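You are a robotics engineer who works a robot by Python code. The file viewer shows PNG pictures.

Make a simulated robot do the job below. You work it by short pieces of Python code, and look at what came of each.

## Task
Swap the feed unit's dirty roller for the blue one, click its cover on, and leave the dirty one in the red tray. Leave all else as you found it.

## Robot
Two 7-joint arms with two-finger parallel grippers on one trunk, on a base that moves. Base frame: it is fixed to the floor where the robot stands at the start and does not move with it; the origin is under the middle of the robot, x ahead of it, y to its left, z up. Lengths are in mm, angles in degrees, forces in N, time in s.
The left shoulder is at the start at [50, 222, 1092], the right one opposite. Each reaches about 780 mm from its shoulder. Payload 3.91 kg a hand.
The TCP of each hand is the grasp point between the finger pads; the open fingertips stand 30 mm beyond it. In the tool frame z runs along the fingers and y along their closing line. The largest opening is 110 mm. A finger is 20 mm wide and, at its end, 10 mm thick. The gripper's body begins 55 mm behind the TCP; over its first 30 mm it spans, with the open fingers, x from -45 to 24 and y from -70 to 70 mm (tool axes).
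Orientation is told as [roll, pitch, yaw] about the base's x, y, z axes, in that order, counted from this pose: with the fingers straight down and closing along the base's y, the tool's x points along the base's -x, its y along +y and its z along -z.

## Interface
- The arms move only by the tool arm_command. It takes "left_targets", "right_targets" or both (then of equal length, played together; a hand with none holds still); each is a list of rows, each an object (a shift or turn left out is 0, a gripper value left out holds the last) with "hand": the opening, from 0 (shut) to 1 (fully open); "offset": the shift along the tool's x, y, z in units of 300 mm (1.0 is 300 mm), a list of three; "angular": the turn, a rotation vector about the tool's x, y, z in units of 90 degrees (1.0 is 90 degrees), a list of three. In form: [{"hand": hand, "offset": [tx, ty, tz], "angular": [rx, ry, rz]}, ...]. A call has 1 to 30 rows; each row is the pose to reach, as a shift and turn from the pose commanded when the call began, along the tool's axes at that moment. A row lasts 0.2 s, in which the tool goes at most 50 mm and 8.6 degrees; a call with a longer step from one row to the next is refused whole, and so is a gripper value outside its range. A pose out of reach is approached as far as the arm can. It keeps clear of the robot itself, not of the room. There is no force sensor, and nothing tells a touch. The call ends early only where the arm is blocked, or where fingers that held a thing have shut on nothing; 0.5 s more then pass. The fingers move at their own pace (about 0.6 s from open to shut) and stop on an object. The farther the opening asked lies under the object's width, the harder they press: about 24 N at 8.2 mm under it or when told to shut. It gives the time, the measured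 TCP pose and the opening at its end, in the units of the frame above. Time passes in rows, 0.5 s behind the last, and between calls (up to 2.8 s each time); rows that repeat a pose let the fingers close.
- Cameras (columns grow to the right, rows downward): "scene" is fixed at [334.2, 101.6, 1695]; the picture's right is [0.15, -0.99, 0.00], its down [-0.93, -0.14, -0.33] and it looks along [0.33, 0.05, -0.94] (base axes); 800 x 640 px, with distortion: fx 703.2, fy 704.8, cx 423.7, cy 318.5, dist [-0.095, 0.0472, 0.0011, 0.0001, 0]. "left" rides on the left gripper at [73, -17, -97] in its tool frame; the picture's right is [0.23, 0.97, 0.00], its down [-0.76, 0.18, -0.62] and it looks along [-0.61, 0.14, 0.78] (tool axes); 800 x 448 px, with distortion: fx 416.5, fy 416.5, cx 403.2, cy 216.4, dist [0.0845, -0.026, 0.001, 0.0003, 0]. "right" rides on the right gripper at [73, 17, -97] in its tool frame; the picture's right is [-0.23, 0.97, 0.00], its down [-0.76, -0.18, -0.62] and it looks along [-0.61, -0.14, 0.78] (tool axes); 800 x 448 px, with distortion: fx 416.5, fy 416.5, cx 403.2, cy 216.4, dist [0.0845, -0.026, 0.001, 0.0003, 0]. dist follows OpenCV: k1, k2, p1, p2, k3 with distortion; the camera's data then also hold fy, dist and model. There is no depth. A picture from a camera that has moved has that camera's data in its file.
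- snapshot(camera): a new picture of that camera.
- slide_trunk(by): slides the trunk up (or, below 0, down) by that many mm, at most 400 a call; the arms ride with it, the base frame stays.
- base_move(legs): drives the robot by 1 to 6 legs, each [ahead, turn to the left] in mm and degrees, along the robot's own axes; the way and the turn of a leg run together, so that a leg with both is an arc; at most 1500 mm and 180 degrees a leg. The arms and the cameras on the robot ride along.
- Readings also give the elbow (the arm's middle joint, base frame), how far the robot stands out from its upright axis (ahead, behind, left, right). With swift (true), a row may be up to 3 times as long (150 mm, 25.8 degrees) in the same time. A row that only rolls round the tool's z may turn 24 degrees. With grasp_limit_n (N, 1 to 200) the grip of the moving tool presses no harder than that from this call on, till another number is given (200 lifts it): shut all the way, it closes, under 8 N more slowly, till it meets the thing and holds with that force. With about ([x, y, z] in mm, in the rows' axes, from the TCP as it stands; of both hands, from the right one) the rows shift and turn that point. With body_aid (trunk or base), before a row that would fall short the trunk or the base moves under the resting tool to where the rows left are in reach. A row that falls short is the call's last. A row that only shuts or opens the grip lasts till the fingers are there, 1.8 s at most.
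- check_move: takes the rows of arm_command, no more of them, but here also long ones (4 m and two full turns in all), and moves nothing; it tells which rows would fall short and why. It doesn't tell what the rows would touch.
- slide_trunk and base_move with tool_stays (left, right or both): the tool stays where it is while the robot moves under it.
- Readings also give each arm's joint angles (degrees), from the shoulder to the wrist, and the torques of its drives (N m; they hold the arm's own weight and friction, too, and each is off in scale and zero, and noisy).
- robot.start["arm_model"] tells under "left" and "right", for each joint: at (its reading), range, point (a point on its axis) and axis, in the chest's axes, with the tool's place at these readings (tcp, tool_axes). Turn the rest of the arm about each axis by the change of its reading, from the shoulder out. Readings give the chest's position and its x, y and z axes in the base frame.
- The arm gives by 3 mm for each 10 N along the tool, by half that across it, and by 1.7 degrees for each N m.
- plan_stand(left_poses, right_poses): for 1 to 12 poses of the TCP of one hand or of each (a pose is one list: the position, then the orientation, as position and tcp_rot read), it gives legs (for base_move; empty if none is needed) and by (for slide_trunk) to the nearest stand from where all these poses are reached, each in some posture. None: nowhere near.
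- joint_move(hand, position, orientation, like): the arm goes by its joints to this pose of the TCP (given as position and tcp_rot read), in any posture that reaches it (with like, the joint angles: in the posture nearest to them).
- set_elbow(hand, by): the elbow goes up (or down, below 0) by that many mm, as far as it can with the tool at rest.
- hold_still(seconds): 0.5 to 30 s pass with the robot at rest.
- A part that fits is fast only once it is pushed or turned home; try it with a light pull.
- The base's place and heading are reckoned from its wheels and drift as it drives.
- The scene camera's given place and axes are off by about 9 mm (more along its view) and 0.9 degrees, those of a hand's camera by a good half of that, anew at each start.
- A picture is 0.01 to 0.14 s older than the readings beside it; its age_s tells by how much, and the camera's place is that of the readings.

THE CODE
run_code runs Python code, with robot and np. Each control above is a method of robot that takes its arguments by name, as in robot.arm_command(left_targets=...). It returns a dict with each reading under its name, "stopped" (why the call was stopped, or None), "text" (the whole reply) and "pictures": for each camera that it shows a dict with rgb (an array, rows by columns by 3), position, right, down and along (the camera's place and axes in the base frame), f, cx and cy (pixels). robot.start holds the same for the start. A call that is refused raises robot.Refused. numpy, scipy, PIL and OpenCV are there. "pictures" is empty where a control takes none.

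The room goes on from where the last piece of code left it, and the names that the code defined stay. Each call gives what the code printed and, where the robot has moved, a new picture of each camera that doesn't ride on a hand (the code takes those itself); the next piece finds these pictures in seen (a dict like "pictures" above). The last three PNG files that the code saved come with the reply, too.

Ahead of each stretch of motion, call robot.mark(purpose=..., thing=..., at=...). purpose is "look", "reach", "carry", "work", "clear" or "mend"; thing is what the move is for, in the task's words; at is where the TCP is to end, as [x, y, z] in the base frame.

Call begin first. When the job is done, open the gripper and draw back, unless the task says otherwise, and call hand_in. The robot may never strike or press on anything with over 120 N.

Request:
begin()

```text
The code runs in /workdir/runs/start0.
clock: 0.0
left_position: [318.0, 302.5, 959.6]
left_tcp_rot: [0.0, 0.0, 0.1]
left_opening: 110.1
left_joint angles: [-20.0, 112.2, 24.3, 129.7, 107.9, -79.0, 46.5]
left_joint torques: [3.95, 5.06, 3.25, -0.63, -0.03, -0.09, -0.06]
left_elbow: [105.2, 494.4, 1197.2]
right_position: [401.6, -28.7, 1077.0]
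right_tcp_rot: [-0.1, -0.1, -0.1]
right_opening: 110.1
right_joint angles: [101.9, 16.2, -71.6, 91.2, -77.2, 111.0, -100.7]
right_joint torques: [11.88, 0.1, 4.18, -0.37, 0.16, 0.12, -0.09]
right_elbow: [331.6, -285.1, 1158.7]
trunk travel left (down, up): [-334.0, 148.0]
robot x, y, heading: [-0.1, -2.5, 0.2]
stands out: [447.0, 293.0, 567.0, 352.0]
chest position: [-0.1, 0.2, 1092.8]
chest axes: [[1.0, 0.0, 0.0], [0.0, 1.0, 0.0], [0.0, 0.0, 1.0]]
at 0 s; pictures: scene
```

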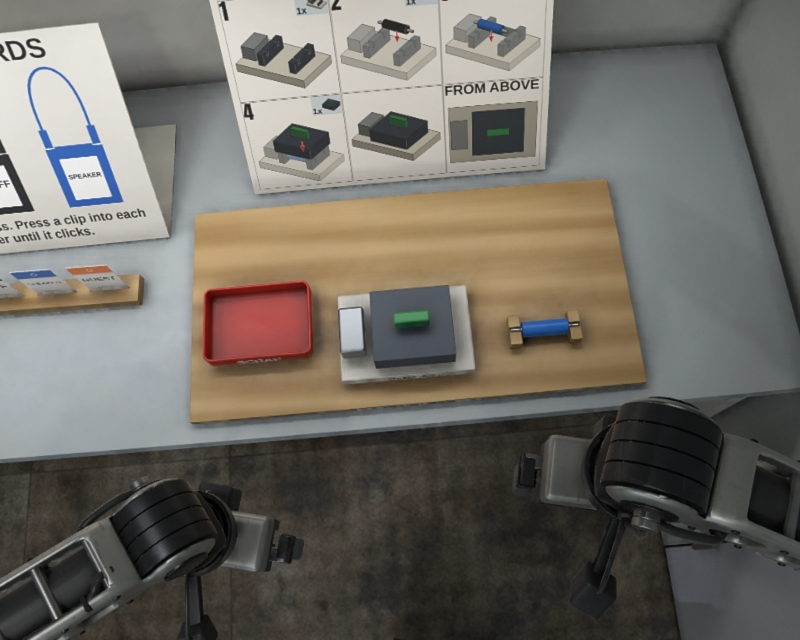

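```python
import cv2, json
from PIL import Image
s=robot.start
for k,v in s.items():
    if k not in('pictures',): print(k, v)
p=s['pictures']['scene']
print({k:v for k,v in p.items() if k!='rgb'})
im=Image.fromarray(p['rgb'])
im.crop((200,0,570,200)).resize((1480,800),Image.LANCZOS).save('a.png')
im.crop((320,260,620,410)).resize((1500,750),Image.LANCZOS).save('b.png')
l=robot.snapshot(camera='left'); r=robot.snapshot(camera='right')
print({k:v for k,v in l['pictures']['left'].items() if k!='rgb'})
Image.fromarray(np.vstack([l['pictures']['left']['rgb'],r['pictures']['right']['rgb']])).save('c.png')
```

```text
stopped None
text clock: 0.0
left_position: [318.0, 302.5, 959.6]
left_tcp_rot: [0.0, 0.0, 0.1]
left_opening: 110.1
left_joint angles: [-20.0, 112.2, 24.3, 129.7, 107.9, -79.0, 46.5]
left_joint torques: [3.95, 5.06, 3.25, -0.63, -0.03, -0.09, -0.06]
left_elbow: [105.2, 494.4, 1197.2]
right_position: [401.6, -28.7, 1077.0]
right_tcp_rot: [-0.1, -0.1, -0.1]
right_opening: 110.1
right_joint angles: [101.9, 16.2, -71.6, 91.2, -77.2, 111.0, -100.7]
right_joint torques: [11.88, 0.1, 4.18, -0.37, 0.16, 0.12, -0.09]
right_elbow: [331.6, -285.1, 1158.7]
trunk travel left (down, up): [-334.0, 148.0]
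robot x, y, heading: [-0.1, -2.5, 0.2]
stands out: [447.0, 293.0, 567.0, 352.0]
chest position: [-0.1, 0.2, 1092.8]
chest axes: [[1.0, 0.0, 0.0], [0.0, 1.0, 0.0], [0.0, 0.0, 1.0]]
clock 0.0
left_position [318.0, 302.5, 959.6]
left_tcp_rot [0.0, 0.0, 0.1]
left_opening 110.1
left_joint angles [-20.0, 112.2, 24.3, 129.7, 107.9, -79.0, 46.5]
left_joint torques [3.95, 5.06, 3.25, -0.63, -0.03, -0.09, -0.06]
left_elbow [105.2, 494.4, 1197.2]
right_position [401.6, -28.7, 1077.0]
right_tcp_rot [-0.1, -0.1, -0.1]
right_opening 110.1
right_joint angles [101.9, 16.2, -71.6, 91.2, -77.2, 111.0, -100.7]
right_joint torques [11.88, 0.1, 4.18, -0.37, 0.16, 0.12, -0.09]
right_elbow [331.6, -285.1, 1158.7]
trunk travel left (down, up) [-334.0, 148.0]
robot x, y, heading [-0.1, -2.5, 0.2]
stands out [447.0, 293.0, 567.0, 352.0]
chest position [-0.1, 0.2, 1092.8]
chest axes [[1.0, 0.0, 0.0], [0.0, 1.0, 0.0], [0.0, 0.0, 1.0]]
arm_model {'left': {'at': [-19.97, 112.22, 24.25, 129.68, 107.95, -78.96, 46.48], 'range': [[-66.0, 170.0], [-23.0, 147.0], [-147.0, 147.0], [2.0, 144.0], [-164.0, 164.0], [-115.0, 115.0], [-172.0, 172.0]], 'point': [[50.0, 157.8, 0.0], [50.0, 222.2, 0.0], [61.5, 304.9, 31.7], [108.2, 494.6, 106.7], [185.2, 441.4, 95.1], [317.7, 302.2, 57.6], [317.8, 302.3, 2.6]], 'axis': [[0.0, -1.0, 0.0], [0.9399, 0.0, -0.3416], [-0.1292, -0.9257, -0.3555], [0.0977, 0.3448, -0.9336], [-0.677, 0.7106, 0.1916], [-0.7241, -0.6897, -0.0005], [-0.0003, -0.0004, 1.0]], 'slides': [False, False, False, False, False, False, False], 'tcp': [317.8, 302.3, -132.4], 'tool_axes': [[-1.0, -0.0014, -0.0003], [-0.0014, 1.0, 0.0004], [0.0003, 0.0004, -1.0]]}, 'right': {'at': [101.92, 16.23, -71.65, 91.24, -77.24, 111.02, -100.72], 'range': [[-66.0, 170.0], [-23.0, 147.0], [-147.0, 147.0], [2.0, 144.0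], [-164.0, 164.0], [-115.0, 115.0], [-172.0, 172.0]], 'point': [[50.0, -157.8, 0.0], [50.0, -222.2, 0.0], [133.9, -247.2, 17.7], [333.5, -287.2, 66.3], [368.4, -207.9, 103.4], [402.5, -28.3, 173.7], [402.5, -28.3, 118.7]], 'axis': [[0.0, -1.0, 0.0], [0.2065, 0.0, -0.9784], [0.9394, -0.2795, 0.1983], [-0.2822, -0.3023, 0.9105], [0.1742, 0.9171, 0.3585], [-0.9824, 0.1865, 0.0001], [-0.0001, -0.0001, -1.0]], 'slides': [False, False, False, False, False, False, False], 'tcp': [402.5, -28.3, -16.3], 'tool_axes': [[-1.0, 0.0005, 0.0001], [0.0005, 1.0, -0.0001], [-0.0001, -0.0001, -1.0]]}}
{'position': array([ 334.2,  101.6, 1695. ]), 'right': array([ 0.151 , -0.9885,  0.    ]), 'down': array([-0.933 , -0.1426, -0.3305]), 'along': array([ 0.3267,  0.0499, -0.9438]), 'f': 703.2, 'cx': 423.7, 'cy': 318.5, 'fy': 704.8, 'dist': array([-0.095 ,  0.0472,  0.0011,  0.0001,  0.    ]), 'model': 'radial', 'age_s': 0.03}
{'position': array([ 245.8,  284.9, 1056.6]), 'right': array([-0.2288,  0.9735,  0.0013]), 'down': array([0.7621, 0.1782, 0.6225]), 'along': array([ 0.6057,  0.1434, -0.7826]), 'f': 416.5, 'cx': 403.2, 'cy': 216.4, 'fy': 416.5, 'dist': array([ 0.0845, -0.026 ,  0.001 ,  0.0003,  0.    ]), 'model': 'radial', 'age_s': 0.043}
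at 0 s; pictures: a.png, b.png, c.png
```

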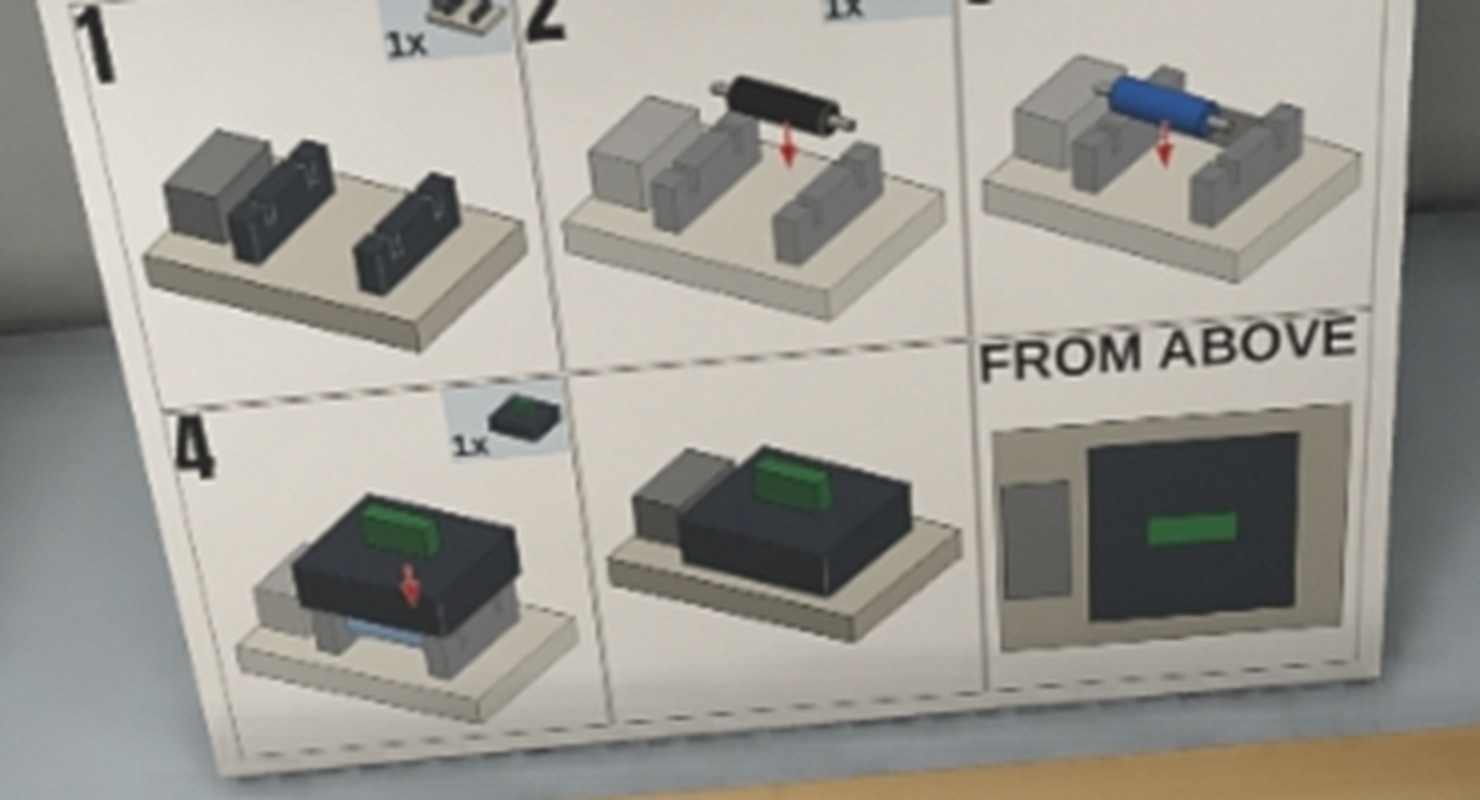

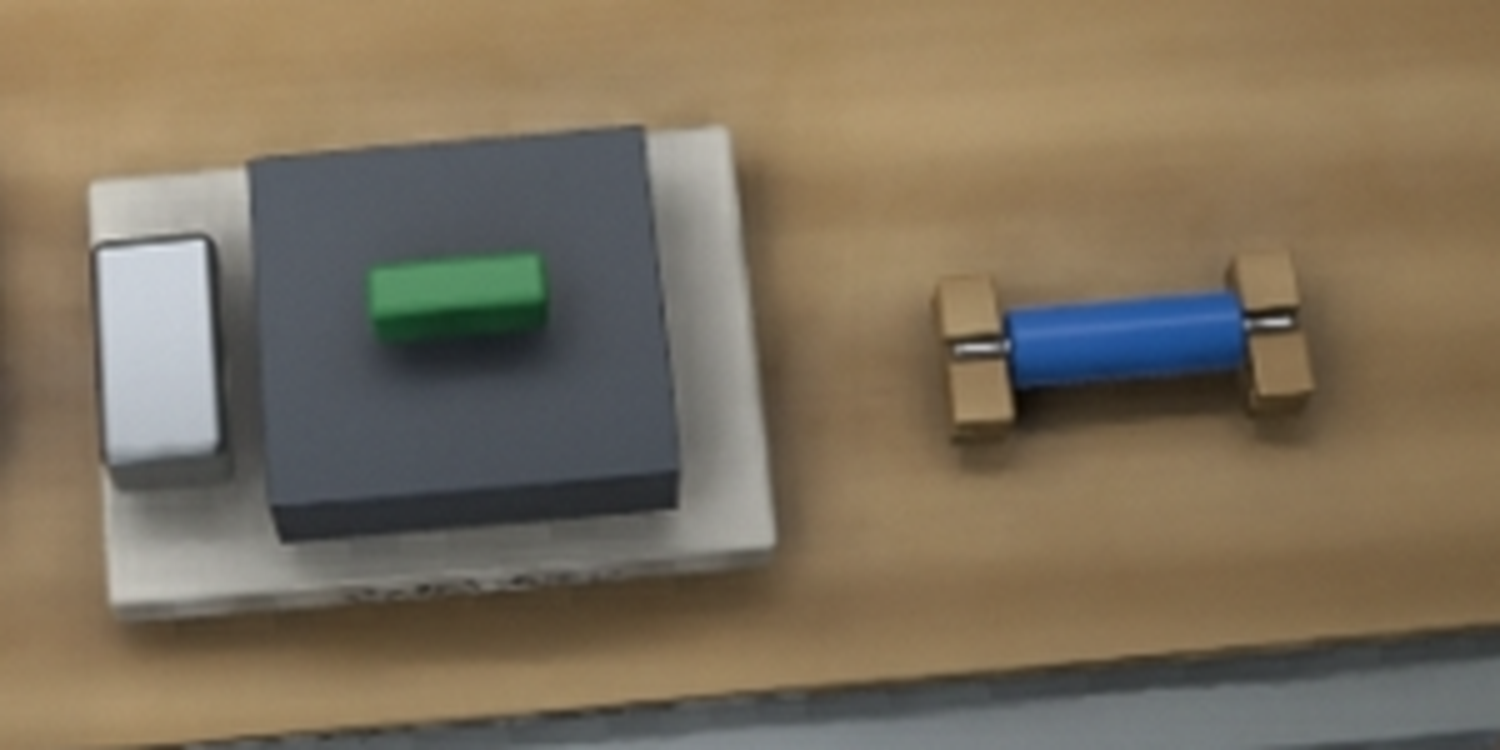

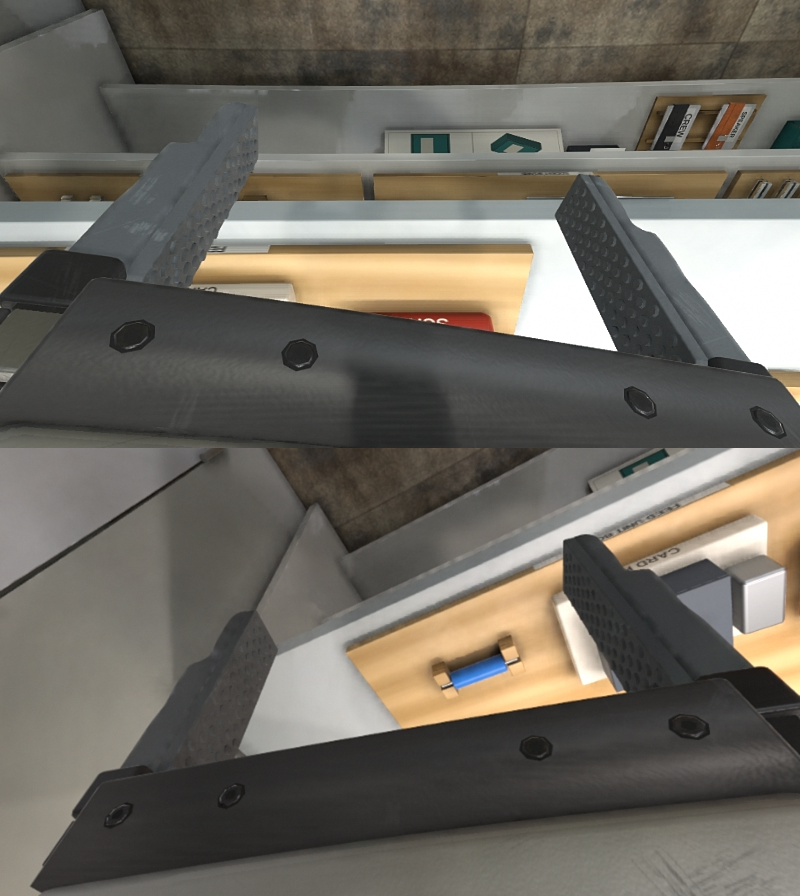

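```python
from scipy.spatial.transform import Rotation as Rot
def K(p): return np.array([[p['f'],0,p['cx']],[0,p.get('fy',p['f']),p['cy']],[0,0,1.]])
def Rc(p):
    M=np.array([p['right'],p['down'],p['along']]).T
    u,_,vt=np.linalg.svd(M); return u@vt
def ray(p,uv):
    n=cv2.undistortPointsIter(np.array([[uv]],float),K(p),np.array(p['dist'],float),None,None,(cv2.TERM_CRITERIA_COUNT|cv2.TERM_CRITERIA_EPS,100,1e-9))[0,0]
    d=Rc(p)@np.array([n[0],n[1],1]); return np.array(p['position'],float),d/np.linalg.norm(d)
def atz(p,uv,z):
    o,d=ray(p,uv); return o+d*(z-o[2])/d[2]
def proj(p,X):
    X=np.atleast_2d(np.array(X,float)); c=(X-p['position'])@Rc(p)
    uv,_=cv2.projectPoints(c,np.zeros(3),np.zeros(3),K(p),np.array(p['dist'],float)); return uv[:,0]
def tri(*obs):
    A=np.zeros((3,3));b=np.zeros(3);rs=[ray(p,uv) for p,uv in obs]
    for o,d in rs:
        M=np.eye(3)-np.outer(d,d);A+=M;b+=M@o
    X=np.linalg.solve(A,b)
    return X.round(1),[round(float(np.linalg.norm(np.cross(X-o,d))),1) for o,d in rs]
def crop(p,box,sc,name,grid=10):
    rgb=p['rgb'] if isinstance(p,dict) else p
    x0,y0,x1,y1=box
    a=cv2.resize(rgb[y0:y1,x0:x1],None,fx=sc,fy=sc,interpolation=cv2.INTER_CUBIC).copy()
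    if grid:
        for x in range((x0//grid+1)*grid,x1,grid):
            X=int((x-x0+.5)*sc); cv2.line(a,(X,0),(X,8),(255,255,0),1)
            if x%(2*grid)==0: cv2.putText(a,str(x),(X-14,22),0,0.45,(255,255,0),1)
        for y in range((y0//grid+1)*grid,y1,grid):
            Y=int((y-y0+.5)*sc); cv2.line(a,(0,Y),(8,Y),(255,255,0),1)
            if y%(2*grid)==0: cv2.putText(a,str(y),(10,Y+5),0,0.45,(255,255,0),1)
    if name: Image.fromarray(a).save(name)
    return a
S0=s['pictures']['scene'];L0=l['pictures']['left'];R0=r['pictures']['right']
crop(R0,(330,40,800,300),3,'a.png')
crop(L0,(150,200,560,350),3,'b.png')
crop(S0,(180,260,660,440),3,'c.png')
print(tri((S0,(647,381)),(R0,(347,201))))
print(tri((S0,(191,422)),(L0,(532,251))))
print(tri((S0,(545,328)),(R0,(478,223))))
```

```text
(array([ 617.3, -161. ,  751.5]), [8.4, 8.4])
(array([455.2, 434.2, 802.1]), [9.1, 9.1])
(array([651.3,  -6.1, 802.1]), [8.5, 8.5])
at 0 s; pictures: a.png, b.png, c.png
```

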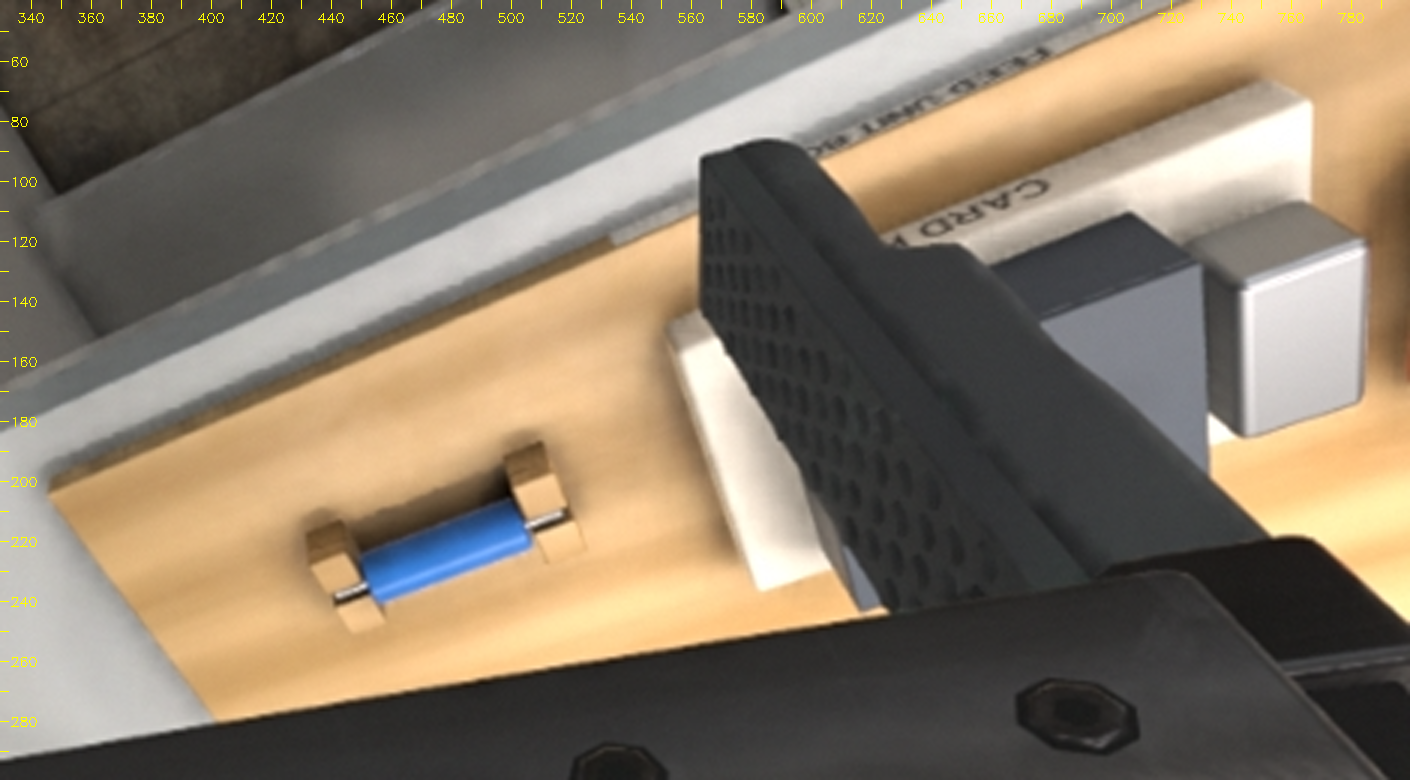

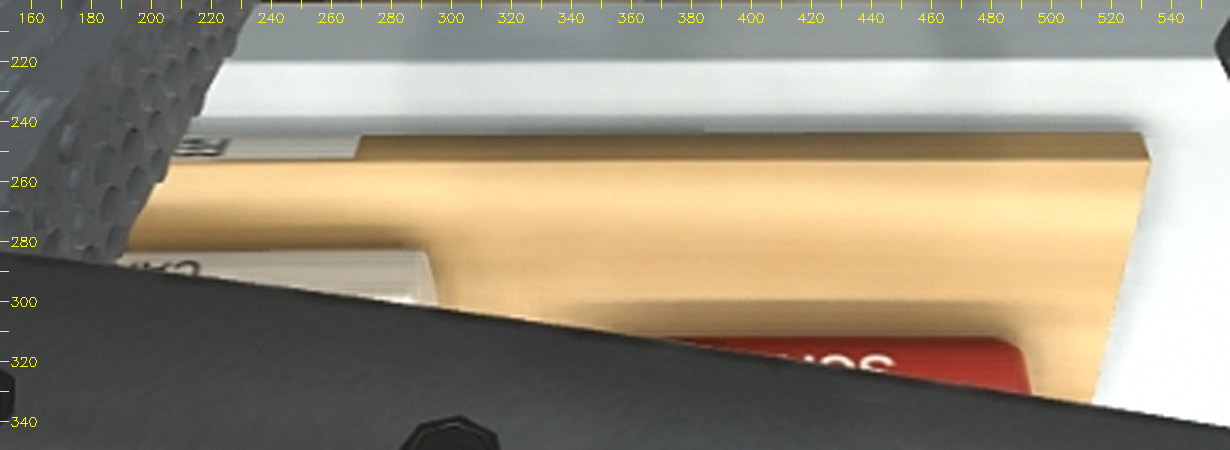

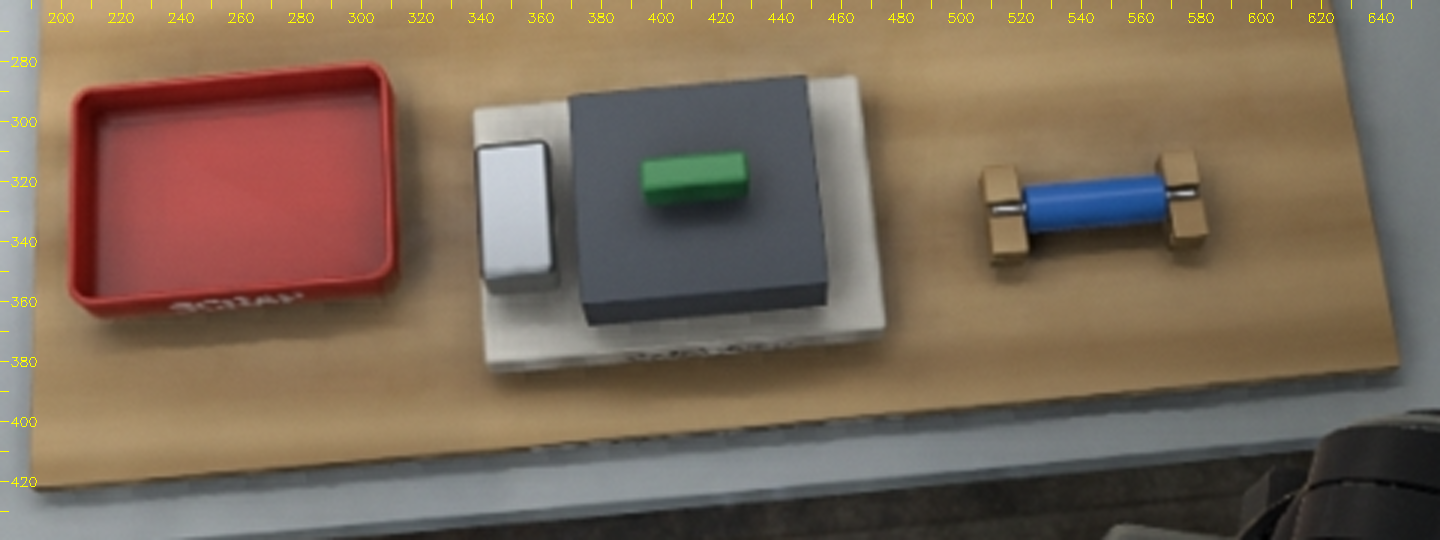

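```python
from scipy.optimize import least_squares
def adj(p,e,base=None):
    q=dict(p); R=Rc(p); pos=np.array(p['position'],float)+R@e[:3]; R=R@Rot.from_rotvec(np.radians(e[3:6])).as_matrix()
    if base is not None:
        Rz=Rot.from_euler('z',base[2],degrees=True).as_matrix(); pos=Rz@pos+[base[0],base[1],0]; R=Rz@R
    q['position']=pos;q['right'],q['down'],q['along']=R.T; return q
def fr(x,y,yaw):
    c,s_=np.cos(np.radians(yaw)),np.sin(np.radians(yaw))
    return lambda v,u,z: np.array([x+c*v-s_*u,y+s_*v+c*u,z])
P=dict(bx=680,by=170,byaw=13,bz=775,bl=300,bw=150, ux=620,uy=165,uyaw=13,uz=795,ul=90,ur=-80,uw=55,cz=830,cl=48,cw=45, rx=650,ry=-6,ryaw=13,rz=800,rl=45)
def model(P):
    B=fr(P['bx'],P['by'],P['byaw']);U=fr(P['ux'],P['uy'],P['uyaw']);Q=fr(P['rx'],P['ry'],P['ryaw']);M={}
    for a,sv in(('n',-1),('f',1)):
        for b,su in(('l',1),('r',-1)):
            M['b'+a+b]=B(sv*P['bw'],su*P['bl'],P['bz'])
            M['u'+a+b]=U(sv*P['uw'],P['ul'] if su>0 else P['ur'],P['uz'])
            M['ub'+a+b]=U(sv*P['uw'],P['ul'] if su>0 else P['ur'],P['bz'])
            M['c'+a+b]=U(sv*P['cw'],su*P['cl'],P['cz'])
    M['rl']=Q(0,P['rl'],P['rz']);M['rr']=Q(0,-P['rl'],P['rz'])
    return M
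obs=[('s',S0,dict(bnr=(645.8,381.5),bnl=(189.8,422.5),bfl=(195,213.5),bfr=(607,179),rl=(510.2,329.5),rr=(578.2,323.8),unl=(341.5,380.5),ufr=(464.8,284.8),unr=(474.5,368.5),ufl=(337.3,296),cnl=(373.8,360.8),cfr=(448.2,284.5),cfl=(369,291.5),cnr=(455.2,353.8))),
('r',R0,dict(bnr=(346.2,203.5),rl=(517.5,211.2),rr=(441.2,239.2),unl=(766.5,73.2),ufr=(583.2,236.2),unr=(555.2,155.2),cnl=(729.5,127.2),cfr=(616.8,242.8),ubnl=(750.5,66))),
('l',L0,dict(bnl=(533.2,252.8),ubnl=(291,283)))]
keys=list(P)
def res(x):
    Pp=dict(zip(keys,x));E=dict(s=x[-18:-12],l=x[-12:-6],r=x[-6:]);M=model(Pp);o=[]
    for c,p,d in obs:
        q=adj(p,E[c]);o+=list((proj(q,[M[k] for k in d])-np.array(list(d.values()))).ravel()/0.7)
    o+=list(E['s']/[5,5,8,.55,.55,.55])+list(E['l']/[3,3,4,.3,.3,.3])+list(E['r']/[3,3,4,.3,.3,.3])
    return np.array(o)
f=least_squares(res,np.r_[list(P.values()),np.zeros(18)])
sd=np.sqrt(np.diag(np.linalg.inv(f.jac.T@f.jac)))
for k,v,e in zip(keys,f.x,sd):print(k,round(v,1),round(e,1),end=' | ')
print();print(f.x[-18:].round(2).reshape(3,6),f.cost)
P0=dict(zip(keys,f.x));Sq=adj(S0,f.x[-18:-12])
print('tray',[atz(Sq,uv,P0['bz']+28).round() for uv in[(204,289),(309,280),(312,353),(203,362)]])
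print('table edge',[atz(Sq,uv,P0['bz']-10).round() for uv in[(0,460),(400,424),(790,388)]])
print('sheet',[atz(Sq,uv,P0['bz']-10).round() for uv in[(255,194),(545,169)]])
print('white',[[atz(Sq,uv,z).round() for uv in[(666,546),(680,638)]] for z in(0,400,750)])
crop(np.clip(S0['rgb']*1.8,0,255).astype('uint8'),(0,380,800,640),2,'a.png',20)
crop(L0,(0,0,800,448),2,'b.png',20);crop(R0,(0,0,800,448),2,'c.png',20)
```

```text
bx 666.2 5.2 | by 186.2 2.8 | byaw 13.7 0.3 | bz 802.7 5.0 | bl 297.6 3.3 | bw 150.7 1.8 | ux 608.1 4.5 | uy 172.5 2.5 | uyaw 13.7 0.3 | uz 821.6 4.9 | ul 94.9 1.1 | ur -75.0 1.0 | uw 57.9 0.8 | cz 856.8 4.6 | cl 50.5 0.6 | cw 46.0 0.7 | rx 639.1 5.0 | ry 2.4 2.9 | ryaw 13.6 0.7 | rz 822.9 5.2 | rl 44.7 0.7 | 
[[-1.49  1.5   1.76 -0.34 -0.76  0.18]
 [-1.14 -3.61  3.53  0.25 -0.06  0.07]
 [ 1.39  3.82 -4.17 -0.07  0.01  0.05]] 11.30617737075626
tray [array([622., 456., 831.]), array([655., 319., 831.]), array([557., 294., 831.]), array([524., 432., 831.])]
table edge [array([361., 684., 793.]), array([490., 171., 793.]), array([ 613., -335.,  793.])]
sheet [array([790., 435., 793.]), array([892.,  21., 793.])]
white [[array([ 437., -427.,    0.]), array([ 242., -470.,    0.])], [array([ 413., -301.,  400.]), array([ 264., -335.,  400.])], [array([ 391., -192.,  750.]), array([ 283., -216.,  750.])]]
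at 0 s; pictures: a.png, b.png, c.png
```

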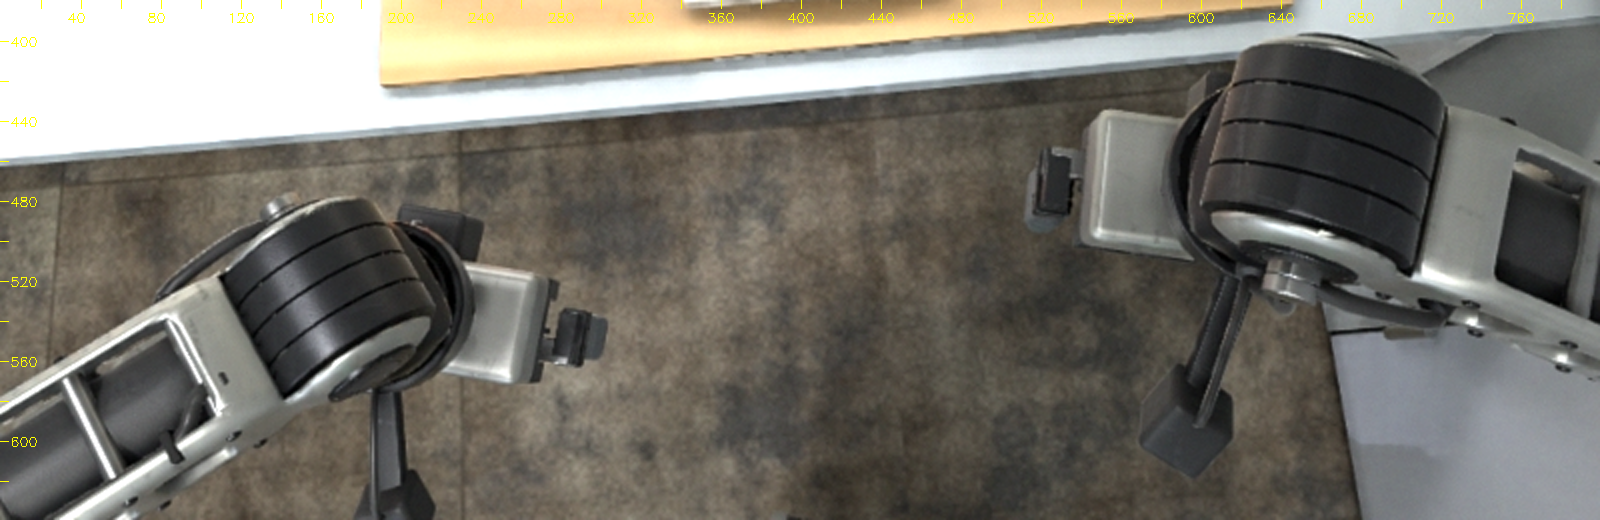

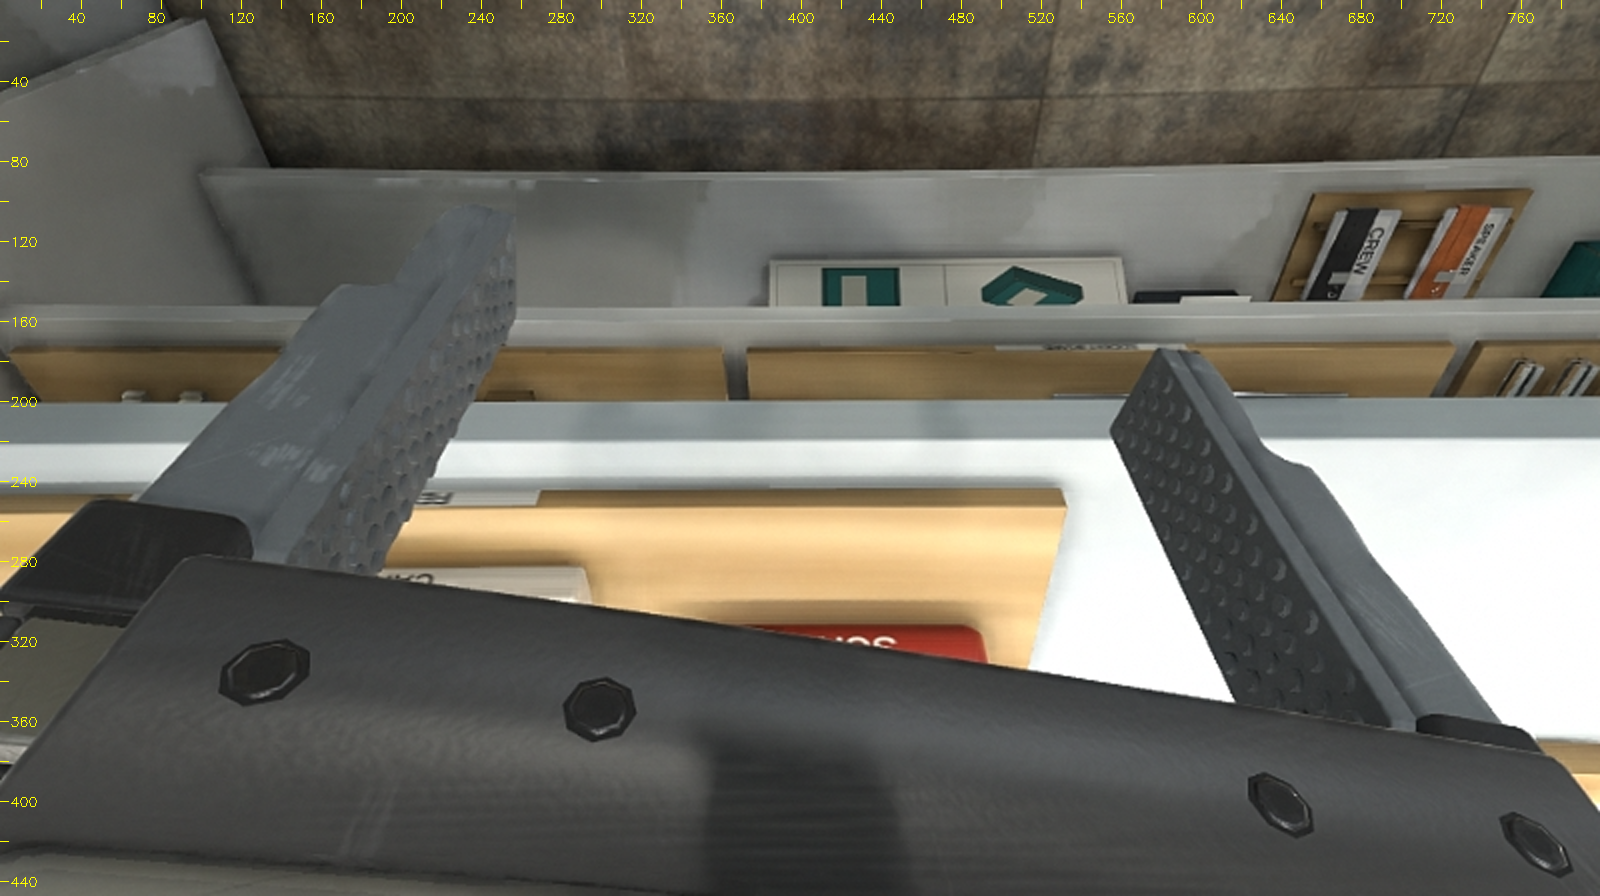

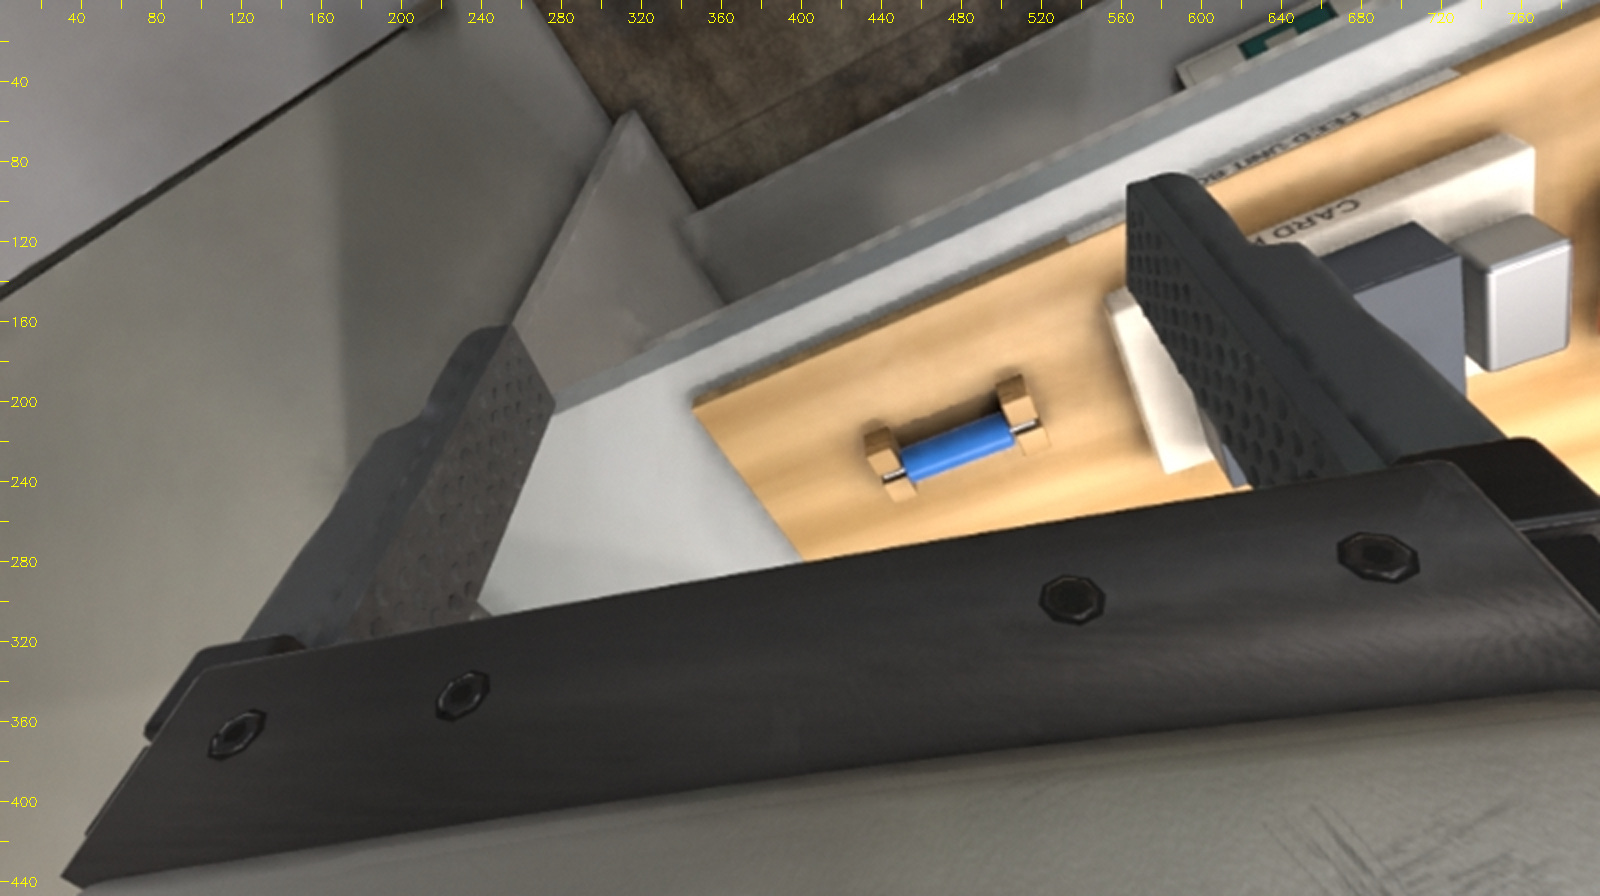

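```python
R00=np.diag([-1.,1,-1])
def Rt(rot): return Rot.from_euler('xyz',rot,degrees=True).as_matrix()@R00
def rpy(R): return Rot.from_matrix(R@R00).as_euler('xyz',degrees=True)
T=fr(0,0,13.7)
def vu(X):
    c,s_=np.cos(np.radians(13.7)),np.sin(np.radians(13.7)); return np.array([c*X[0]+s_*X[1],-s_*X[0]+c*X[1],X[2]]).round(1)
AM=s['arm_model']
def fk(h,q):
    m=AM[h];R=np.eye(3);t=np.zeros(3);pts=[]
    for i in range(7):
        a=np.array(m['axis'][i]);pt=np.array(m['point'][i]);pts.append(R@pt+t)
        Ri=Rot.from_rotvec(a/np.linalg.norm(a)*np.radians(q[i]-m['at'][i])).as_matrix()
        t=R@(pt-Ri@pt)+t;R=R@Ri
    return R@m['tcp']+t,R@np.array(m['tool_axes']).T,np.array(pts)
def ik(h,q0,X,R):
    def f(q):
        p_,R_,_=fk(h,q);return np.r_[p_-X,Rot.from_matrix(R_@R.T).as_rotvec()*300,(q-q0)*0.03]
    rg=np.array(AM[h]['range']);o=least_squares(f,q0,bounds=(rg[:,0],rg[:,1]));return o.x,np.linalg.norm(o.fun[:6])
for h,way in(('right',[(632,24,950),(632,24,885),(632,24,960),(735,-275,960)]),('left',[(610,24,950),(610,24,865),(655,215,930),(655,215,840),(621,-149,930),(621,-149,845)])):
    q=np.array(AM[h]['at']);p0,Ra,_=fk(h,q);y0=0
    for w in way:
        p1=np.array(w)-[185,0,1092.8]
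        for t in np.linspace(0,1,8)[1:]: q,e=ik(h,q,p0+(p1-p0)*t,Rt([0,0,y0+(-90-y0)*t]))
        p0=p1;y0=-90;print(h,w,q.round(),round(e,1),(fk(h,q)[2][3]+[185,0,1092.8]).round())
print('panel foot',vu(atz(R0,(316,55),0)),'wall',vu(atz(R0,(270,0),0)),'shelf',vu(tri((R0,(345,105)),(L0,(100,85)))[0]))
for h,pp,rd in(('left',L0,l),('right',R0,r)):
    X=np.array(s[h+'_position']);R=Rt(s[h+'_tcp_rot'])
    print(h,proj(pp,[X+R@[a,b,30] for b in(-55,55) for a in(10,-10)]).round(1))
print(robot.plan_stand(left_poses=[list(T(621,-149,845))+[0,0,-76.3],list(T(655,215,840))+[0,0,-76.3]],right_poses=[list(T(632,24,885))+[0,0,-76.3],list(T(735,-275,960))+[0,0,-76.3]]))
Image.fromarray(np.vstack([np.hstack([crop(L0,(200,90,300,180),6,None),crop(L0,(530,150,630,240),6,None)]),np.hstack([crop(R0,(200,140,300,230),6,None),crop(R0,(540,70,640,160),6,None)])])).save('a.png')
```

```text
right (632, 24, 950) [ 93.   8. -85.  82. -88.  96. -16.] 0.0 [ 532. -245. 1109.]
right (632, 24, 885) [ 87.   9. -89.  82. -93.  90. -16.] 0.0 [ 532. -247. 1076.]
right (632, 24, 960) [ 94.   8. -84.  81. -87.  97. -16.] 0.0 [ 532. -244. 1114.]
right (735, -275, 960) [ 93.  40. -84.  69. -90.  98. -61.] 0.0 [ 476. -397. 1109.]
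left (610, 24, 950) [-66. 147.  72. 110. 107. -73. -17.] 72.3 [ 475.  368. 1193.]
left (610, 24, 865) [-66. 147.  60. 114. 102. -59. -17.] 91.8 [ 476.  370. 1189.]
left (655, 215, 930) [-63. 139.  58.  96. 109. -75. -43.] 0.0 [ 450.  406. 1188.]
left (655, 215, 840) [-66. 146.  42.  95. 110. -57. -44.] 0.0 [ 473.  379. 1182.]
left (621, -149, 930) [-66. 147.  73. 116. 105. -59. -11.] 218.2 [ 475.  368. 1193.]
left (621, -149, 845) [-66. 147.  63. 118. 101. -50. -11.] 237.5 [ 476.  369. 1190.]
panel foot [ 543.3 -471.1    0. ] wall [ 383.4 -497.3    0. ] shelf [ 646.6 -419.5  172.7]
left [[239.7  93.5]
 [240.8 149. ]
 [564.3 162.7]
 [539.5 207.1]]
right [[243.2 163.1]
 [268.1 207.8]
 [570.6  92.7]
 [569.2 148.7]]
{'stopped': None, 'text': 'legs: [[0.0, 14.0], [309.2, 0.0], [0.0, -14.0]]\nby: 0.0', 'legs': [[0.0, 14.0], [309.2, 0.0], [0.0, -14.0]], 'by': 0.0, 'pictures': {}}
at 0 s; pictures: scene, a.png
```

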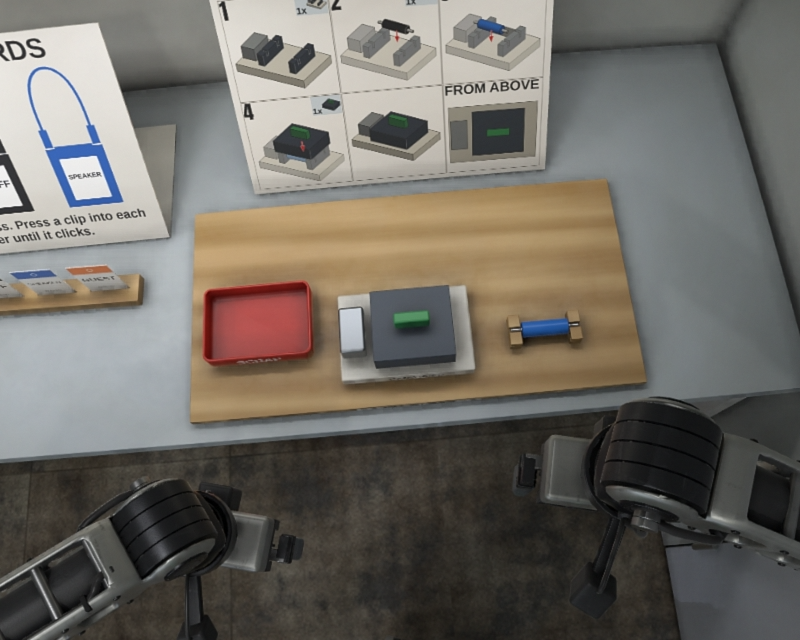

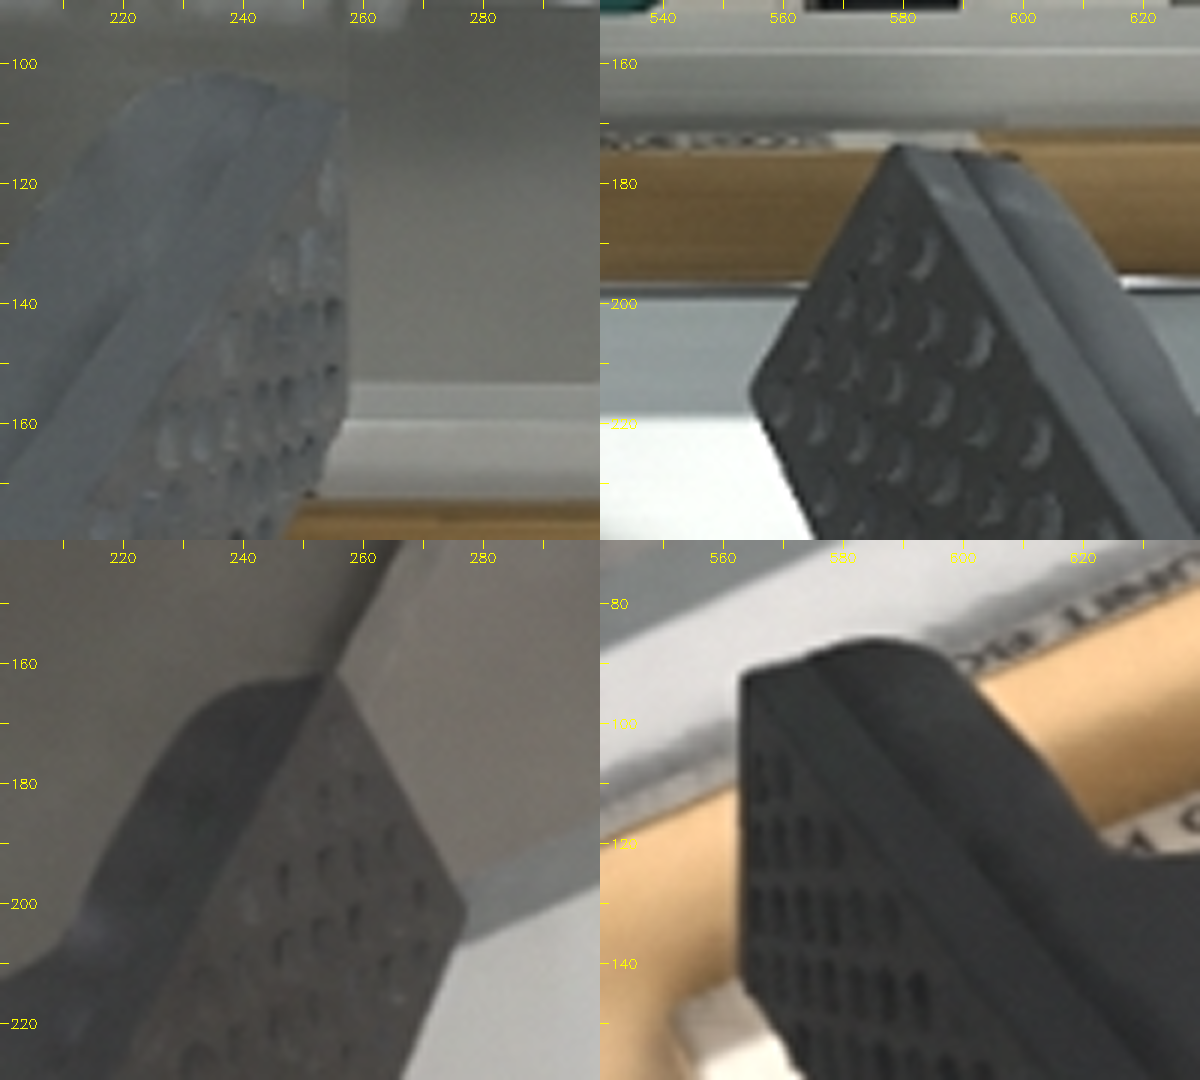

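```python
q=np.array([90,10,85,82,88,-95,-30.])
sols=[]
for w in[(580,200,1000),(610,24,950),(610,24,865),(655,215,930),(655,215,840),(621,-149,930),(621,-149,845)]:
    q,e=ik('left',q,np.array(w)-[185,0,1092.8],Rt([0,0,-90]));sols.append(q);print(w,q.round(),round(e,1),(fk('left',q)[2][3]+[185,0,1092.8]).round())
q0=np.array(AM['left']['at'])
for qq in sols[:2]:
  for t in np.linspace(0,1,11):
    p_,R_,pts=fk('left',q0+(qq-q0)*t);print(round(t,1),(p_+[185,0,1092.8]).round(),R_[:,2].round(2),(pts[3]+[185,0,1092.8]).round())
tips=dict(left=[(257.3,107.3),(257.7,158.5),(578.7,172.8),(553.8,214.5)],right=[(255,160.3),(277.8,201),(562.8,91.3),(562.7,143.5)])
def res2(x):
    o=list(res(x[3:]));E=dict(left=x[-12:-6],right=x[-6:]);w,g,zt=x[:3]
    for h,pp in(('left',L0),('right',R0)):
        X=np.array(s[h+'_position']);R=Rt(s[h+'_tcp_rot'])
        o+=list((proj(adj(pp,E[h]),[X+R@[a,b,zt] for b in(-g,g) for a in(w,-w)])-tips[h]).ravel()/0.8)
    return np.array(o+[(w-10)/1,(g-55)/.5,(zt-30)/.5])
f2=least_squares(res2,np.r_[10,55,30,f.x])
print(f2.x[:3],f2.cost);print(f2.x[-18:].round(2).reshape(3,6));print({k:round(float(v),1) for k,v in zip(keys,f2.x[3:])});print(f2.fun[-19:].round(1))
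```

```text
(580, 200, 1000) [  80.   47.  -59.  112.   93. -115.  -25.] 0.0 [ 451.  427. 1067.]
(610, 24, 950) [  81.   16.  -70.   95.   82. -108.  -14.] 0.0 [ 524.  285. 1052.]
(610, 24, 865) [  73.   17.  -76.   95.   74. -100.  -16.] 0.0 [ 513.  292. 1011.]
(655, 215, 930) [  77.   44.  -67.   96.   82. -105.  -40.] 0.0 [ 459.  415. 1050.]
(655, 215, 840) [ 68.  44. -72.  95.  75. -94. -42.] 0.0 [ 448.  416. 1015.]
(621, -149, 930) [  84.  -18.  -74.   56.   75. -101.  -19.] 0.0 [ 511.  113. 1068.]
(621, -149, 845) [ 75. -17. -80.  55.  70. -93. -20.] 0.0 [ 505.  115. 1025.]
0.0 [503. 302. 960.] [ 0.  0. -1.] [ 293.  495. 1200.]
0.1 [503. 327. 964.] [ 0.02 -0.04 -1.  ] [ 269.  507. 1174.]
0.2 [503. 341. 962.] [ 0.03 -0.09 -1.  ] [ 255.  516. 1143.]
0.3 [505. 344. 956.] [ 0.04 -0.15 -0.99] [ 252.  520. 1109.]
0.4 [512. 338. 950.] [ 0.03 -0.21 -0.98] [ 262.  519. 1077.]
0.5 [522. 323. 946.] [ 0.01 -0.25 -0.97] [ 282.  514. 1050.]
0.6 [534. 301. 947.] [-0.01 -0.27 -0.96] [ 311.  504. 1031.]
0.7 [547. 276. 952.] [-0.03 -0.26 -0.97] [ 346.  490. 1023.]
0.8 [560. 249. 963.] [-0.05 -0.21 -0.98] [ 383.  473. 1026.]
0.9 [571. 223. 979.] [-0.04 -0.12 -0.99] [ 419.  451. 1041.]
1.0 [ 580.  200. 1000.] [ 0. -0. -1.] [ 451.  427. 1067.]
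0.0 [503. 302. 960.] [ 0.  0. -1.] [ 293.  495. 1200.]
0.1 [510. 332. 956.] [ 0.03 -0.08 -1.  ] [ 266.  512. 1158.]
0.2 [517. 345. 941.] [ 0.05 -0.18 -0.98] [ 255.  519. 1110.]
0.3 [528. 339. 922.] [ 0.05 -0.29 -0.96] [ 261.  518. 1061.]
0.4 [544. 316. 904.] [ 0.03 -0.38 -0.93] [ 284.  506. 1017.]
0.5 [564. 276. 892.] [-0.02 -0.44 -0.9 ] [320. 486. 983.]
0.6 [583. 226. 890.] [-0.07 -0.45 -0.89] [366. 458. 965.]
0.7 [598. 171. 898.] [-0.12 -0.42 -0.9 ] [415. 422. 964.]
0.8 [607. 115. 912.] [-0.14 -0.32 -0.94] [461. 380. 979.]
0.9 [610.  66. 930.] [-0.1  -0.18 -0.98] [ 499.  334. 1010.]
1.0 [610.  24. 950.] [ 0. -0. -1.] [ 524.  285. 1052.]
[ 9.59332545 54.74813175 30.05912524] 15.944258837497525
[[-0.59  3.26  3.89 -0.49 -0.62  0.42]
 [-4.76 -2.85  0.11  0.25 -0.2   0.21]
 [-0.74  2.38 -7.68 -0.11 -0.11  0.29]]
{'bx': 659.9, 'by': 181.4, 'byaw': 13.4, 'bz': 808.8, 'bl': 294.3, 'bw': 148.9, 'ux': 602.7, 'uy': 168.3, 'uyaw': 13.5, 'uz': 827.4, 'ul': 94.0, 'ur': -74.2, 'uw': 57.3, 'cz': 862.3, 'cl': 50.0, 'cw': 45.5, 'rx': 632.6, 'ry': -0.2, 'ryaw': 13.3, 'rz': 828.6, 'rl': 44.3}
[ 0.4 -0.6 -0.5  0.6 -0.2 -0.2  0.1  0.4  0.2 -0.3 -0.6  0.   0.3  0.8
 -0.1 -0.7 -0.4 -0.5  0.1]
at 0 s; pictures: none, as the robot has not moved
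```

```python
EE=dict(scene=f2.x[-18:-12],left=f2.x[-12:-6],right=f2.x[-6:]);P1=dict(zip(keys,f2.x[3:]))
robot.mark(purpose='reach',thing="feed unit's cover",at=[float(v) for v in T(587,-29,1077).round()])
o=robot.base_move(legs=[[20,13.5],[165,0]]);print(o['text'])
def snap(c): return robot.snapshot(camera=c)['pictures'][c]
L1=snap('left');R1=snap('right');S1=snap('scene');o1=o
print({k:v for k,v in S1.items() if k!='rgb'})
crop(L1,(0,0,800,448),2,'a.png',20);crop(R1,(0,0,800,448),2,'b.png',20)
```

```text
clock: 2.5
left_position: [419.1, 407.0, 959.5]
left_tcp_rot: [0.0, 0.0, 13.5]
left_opening: 110.1
left_joint angles: [-20.0, 112.3, 24.3, 129.7, 108.0, -78.9, 46.5]
left_joint torques: [4.09, 4.79, 3.38, -0.58, -0.03, -0.08, -0.08]
left_elbow: [169.7, 544.1, 1199.9]
right_position: [578.1, 106.0, 1075.8]
right_tcp_rot: [0.0, 0.0, 13.5]
right_opening: 110.1
right_joint angles: [101.9, 16.2, -71.6, 91.2, -77.2, 111.0, -100.7]
right_joint torques: [12.03, 0.63, 4.09, -0.29, 0.13, 0.12, -0.1]
right_elbow: [572.7, -162.1, 1157.7]
trunk travel left (down, up): [-334.0, 148.0]
robot x, y, heading: [179.2, 41.0, 13.2]
stands out: [448.0, 293.0, 567.0, 352.0]
chest position: [180.3, 39.3, 1093.6]
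chest axes: [[0.9726, 0.2325, -0.0002], [-0.2325, 0.9726, 0.0], [0.0002, 0.0001, 1.0]]
{'position': array([ 334.2,  101.6, 1695. ]), 'right': array([ 0.151 , -0.9885,  0.    ]), 'down': array([-0.933 , -0.1426, -0.3305]), 'along': array([ 0.3267,  0.0499, -0.9438]), 'f': 703.2, 'cx': 423.7, 'cy': 318.5, 'fy': 704.8, 'dist': array([-0.095 ,  0.0472,  0.0011,  0.0001,  0.    ]), 'model': 'radial', 'age_s': 0.047}
at 3 s; pictures: scene, a.png, b.png
```

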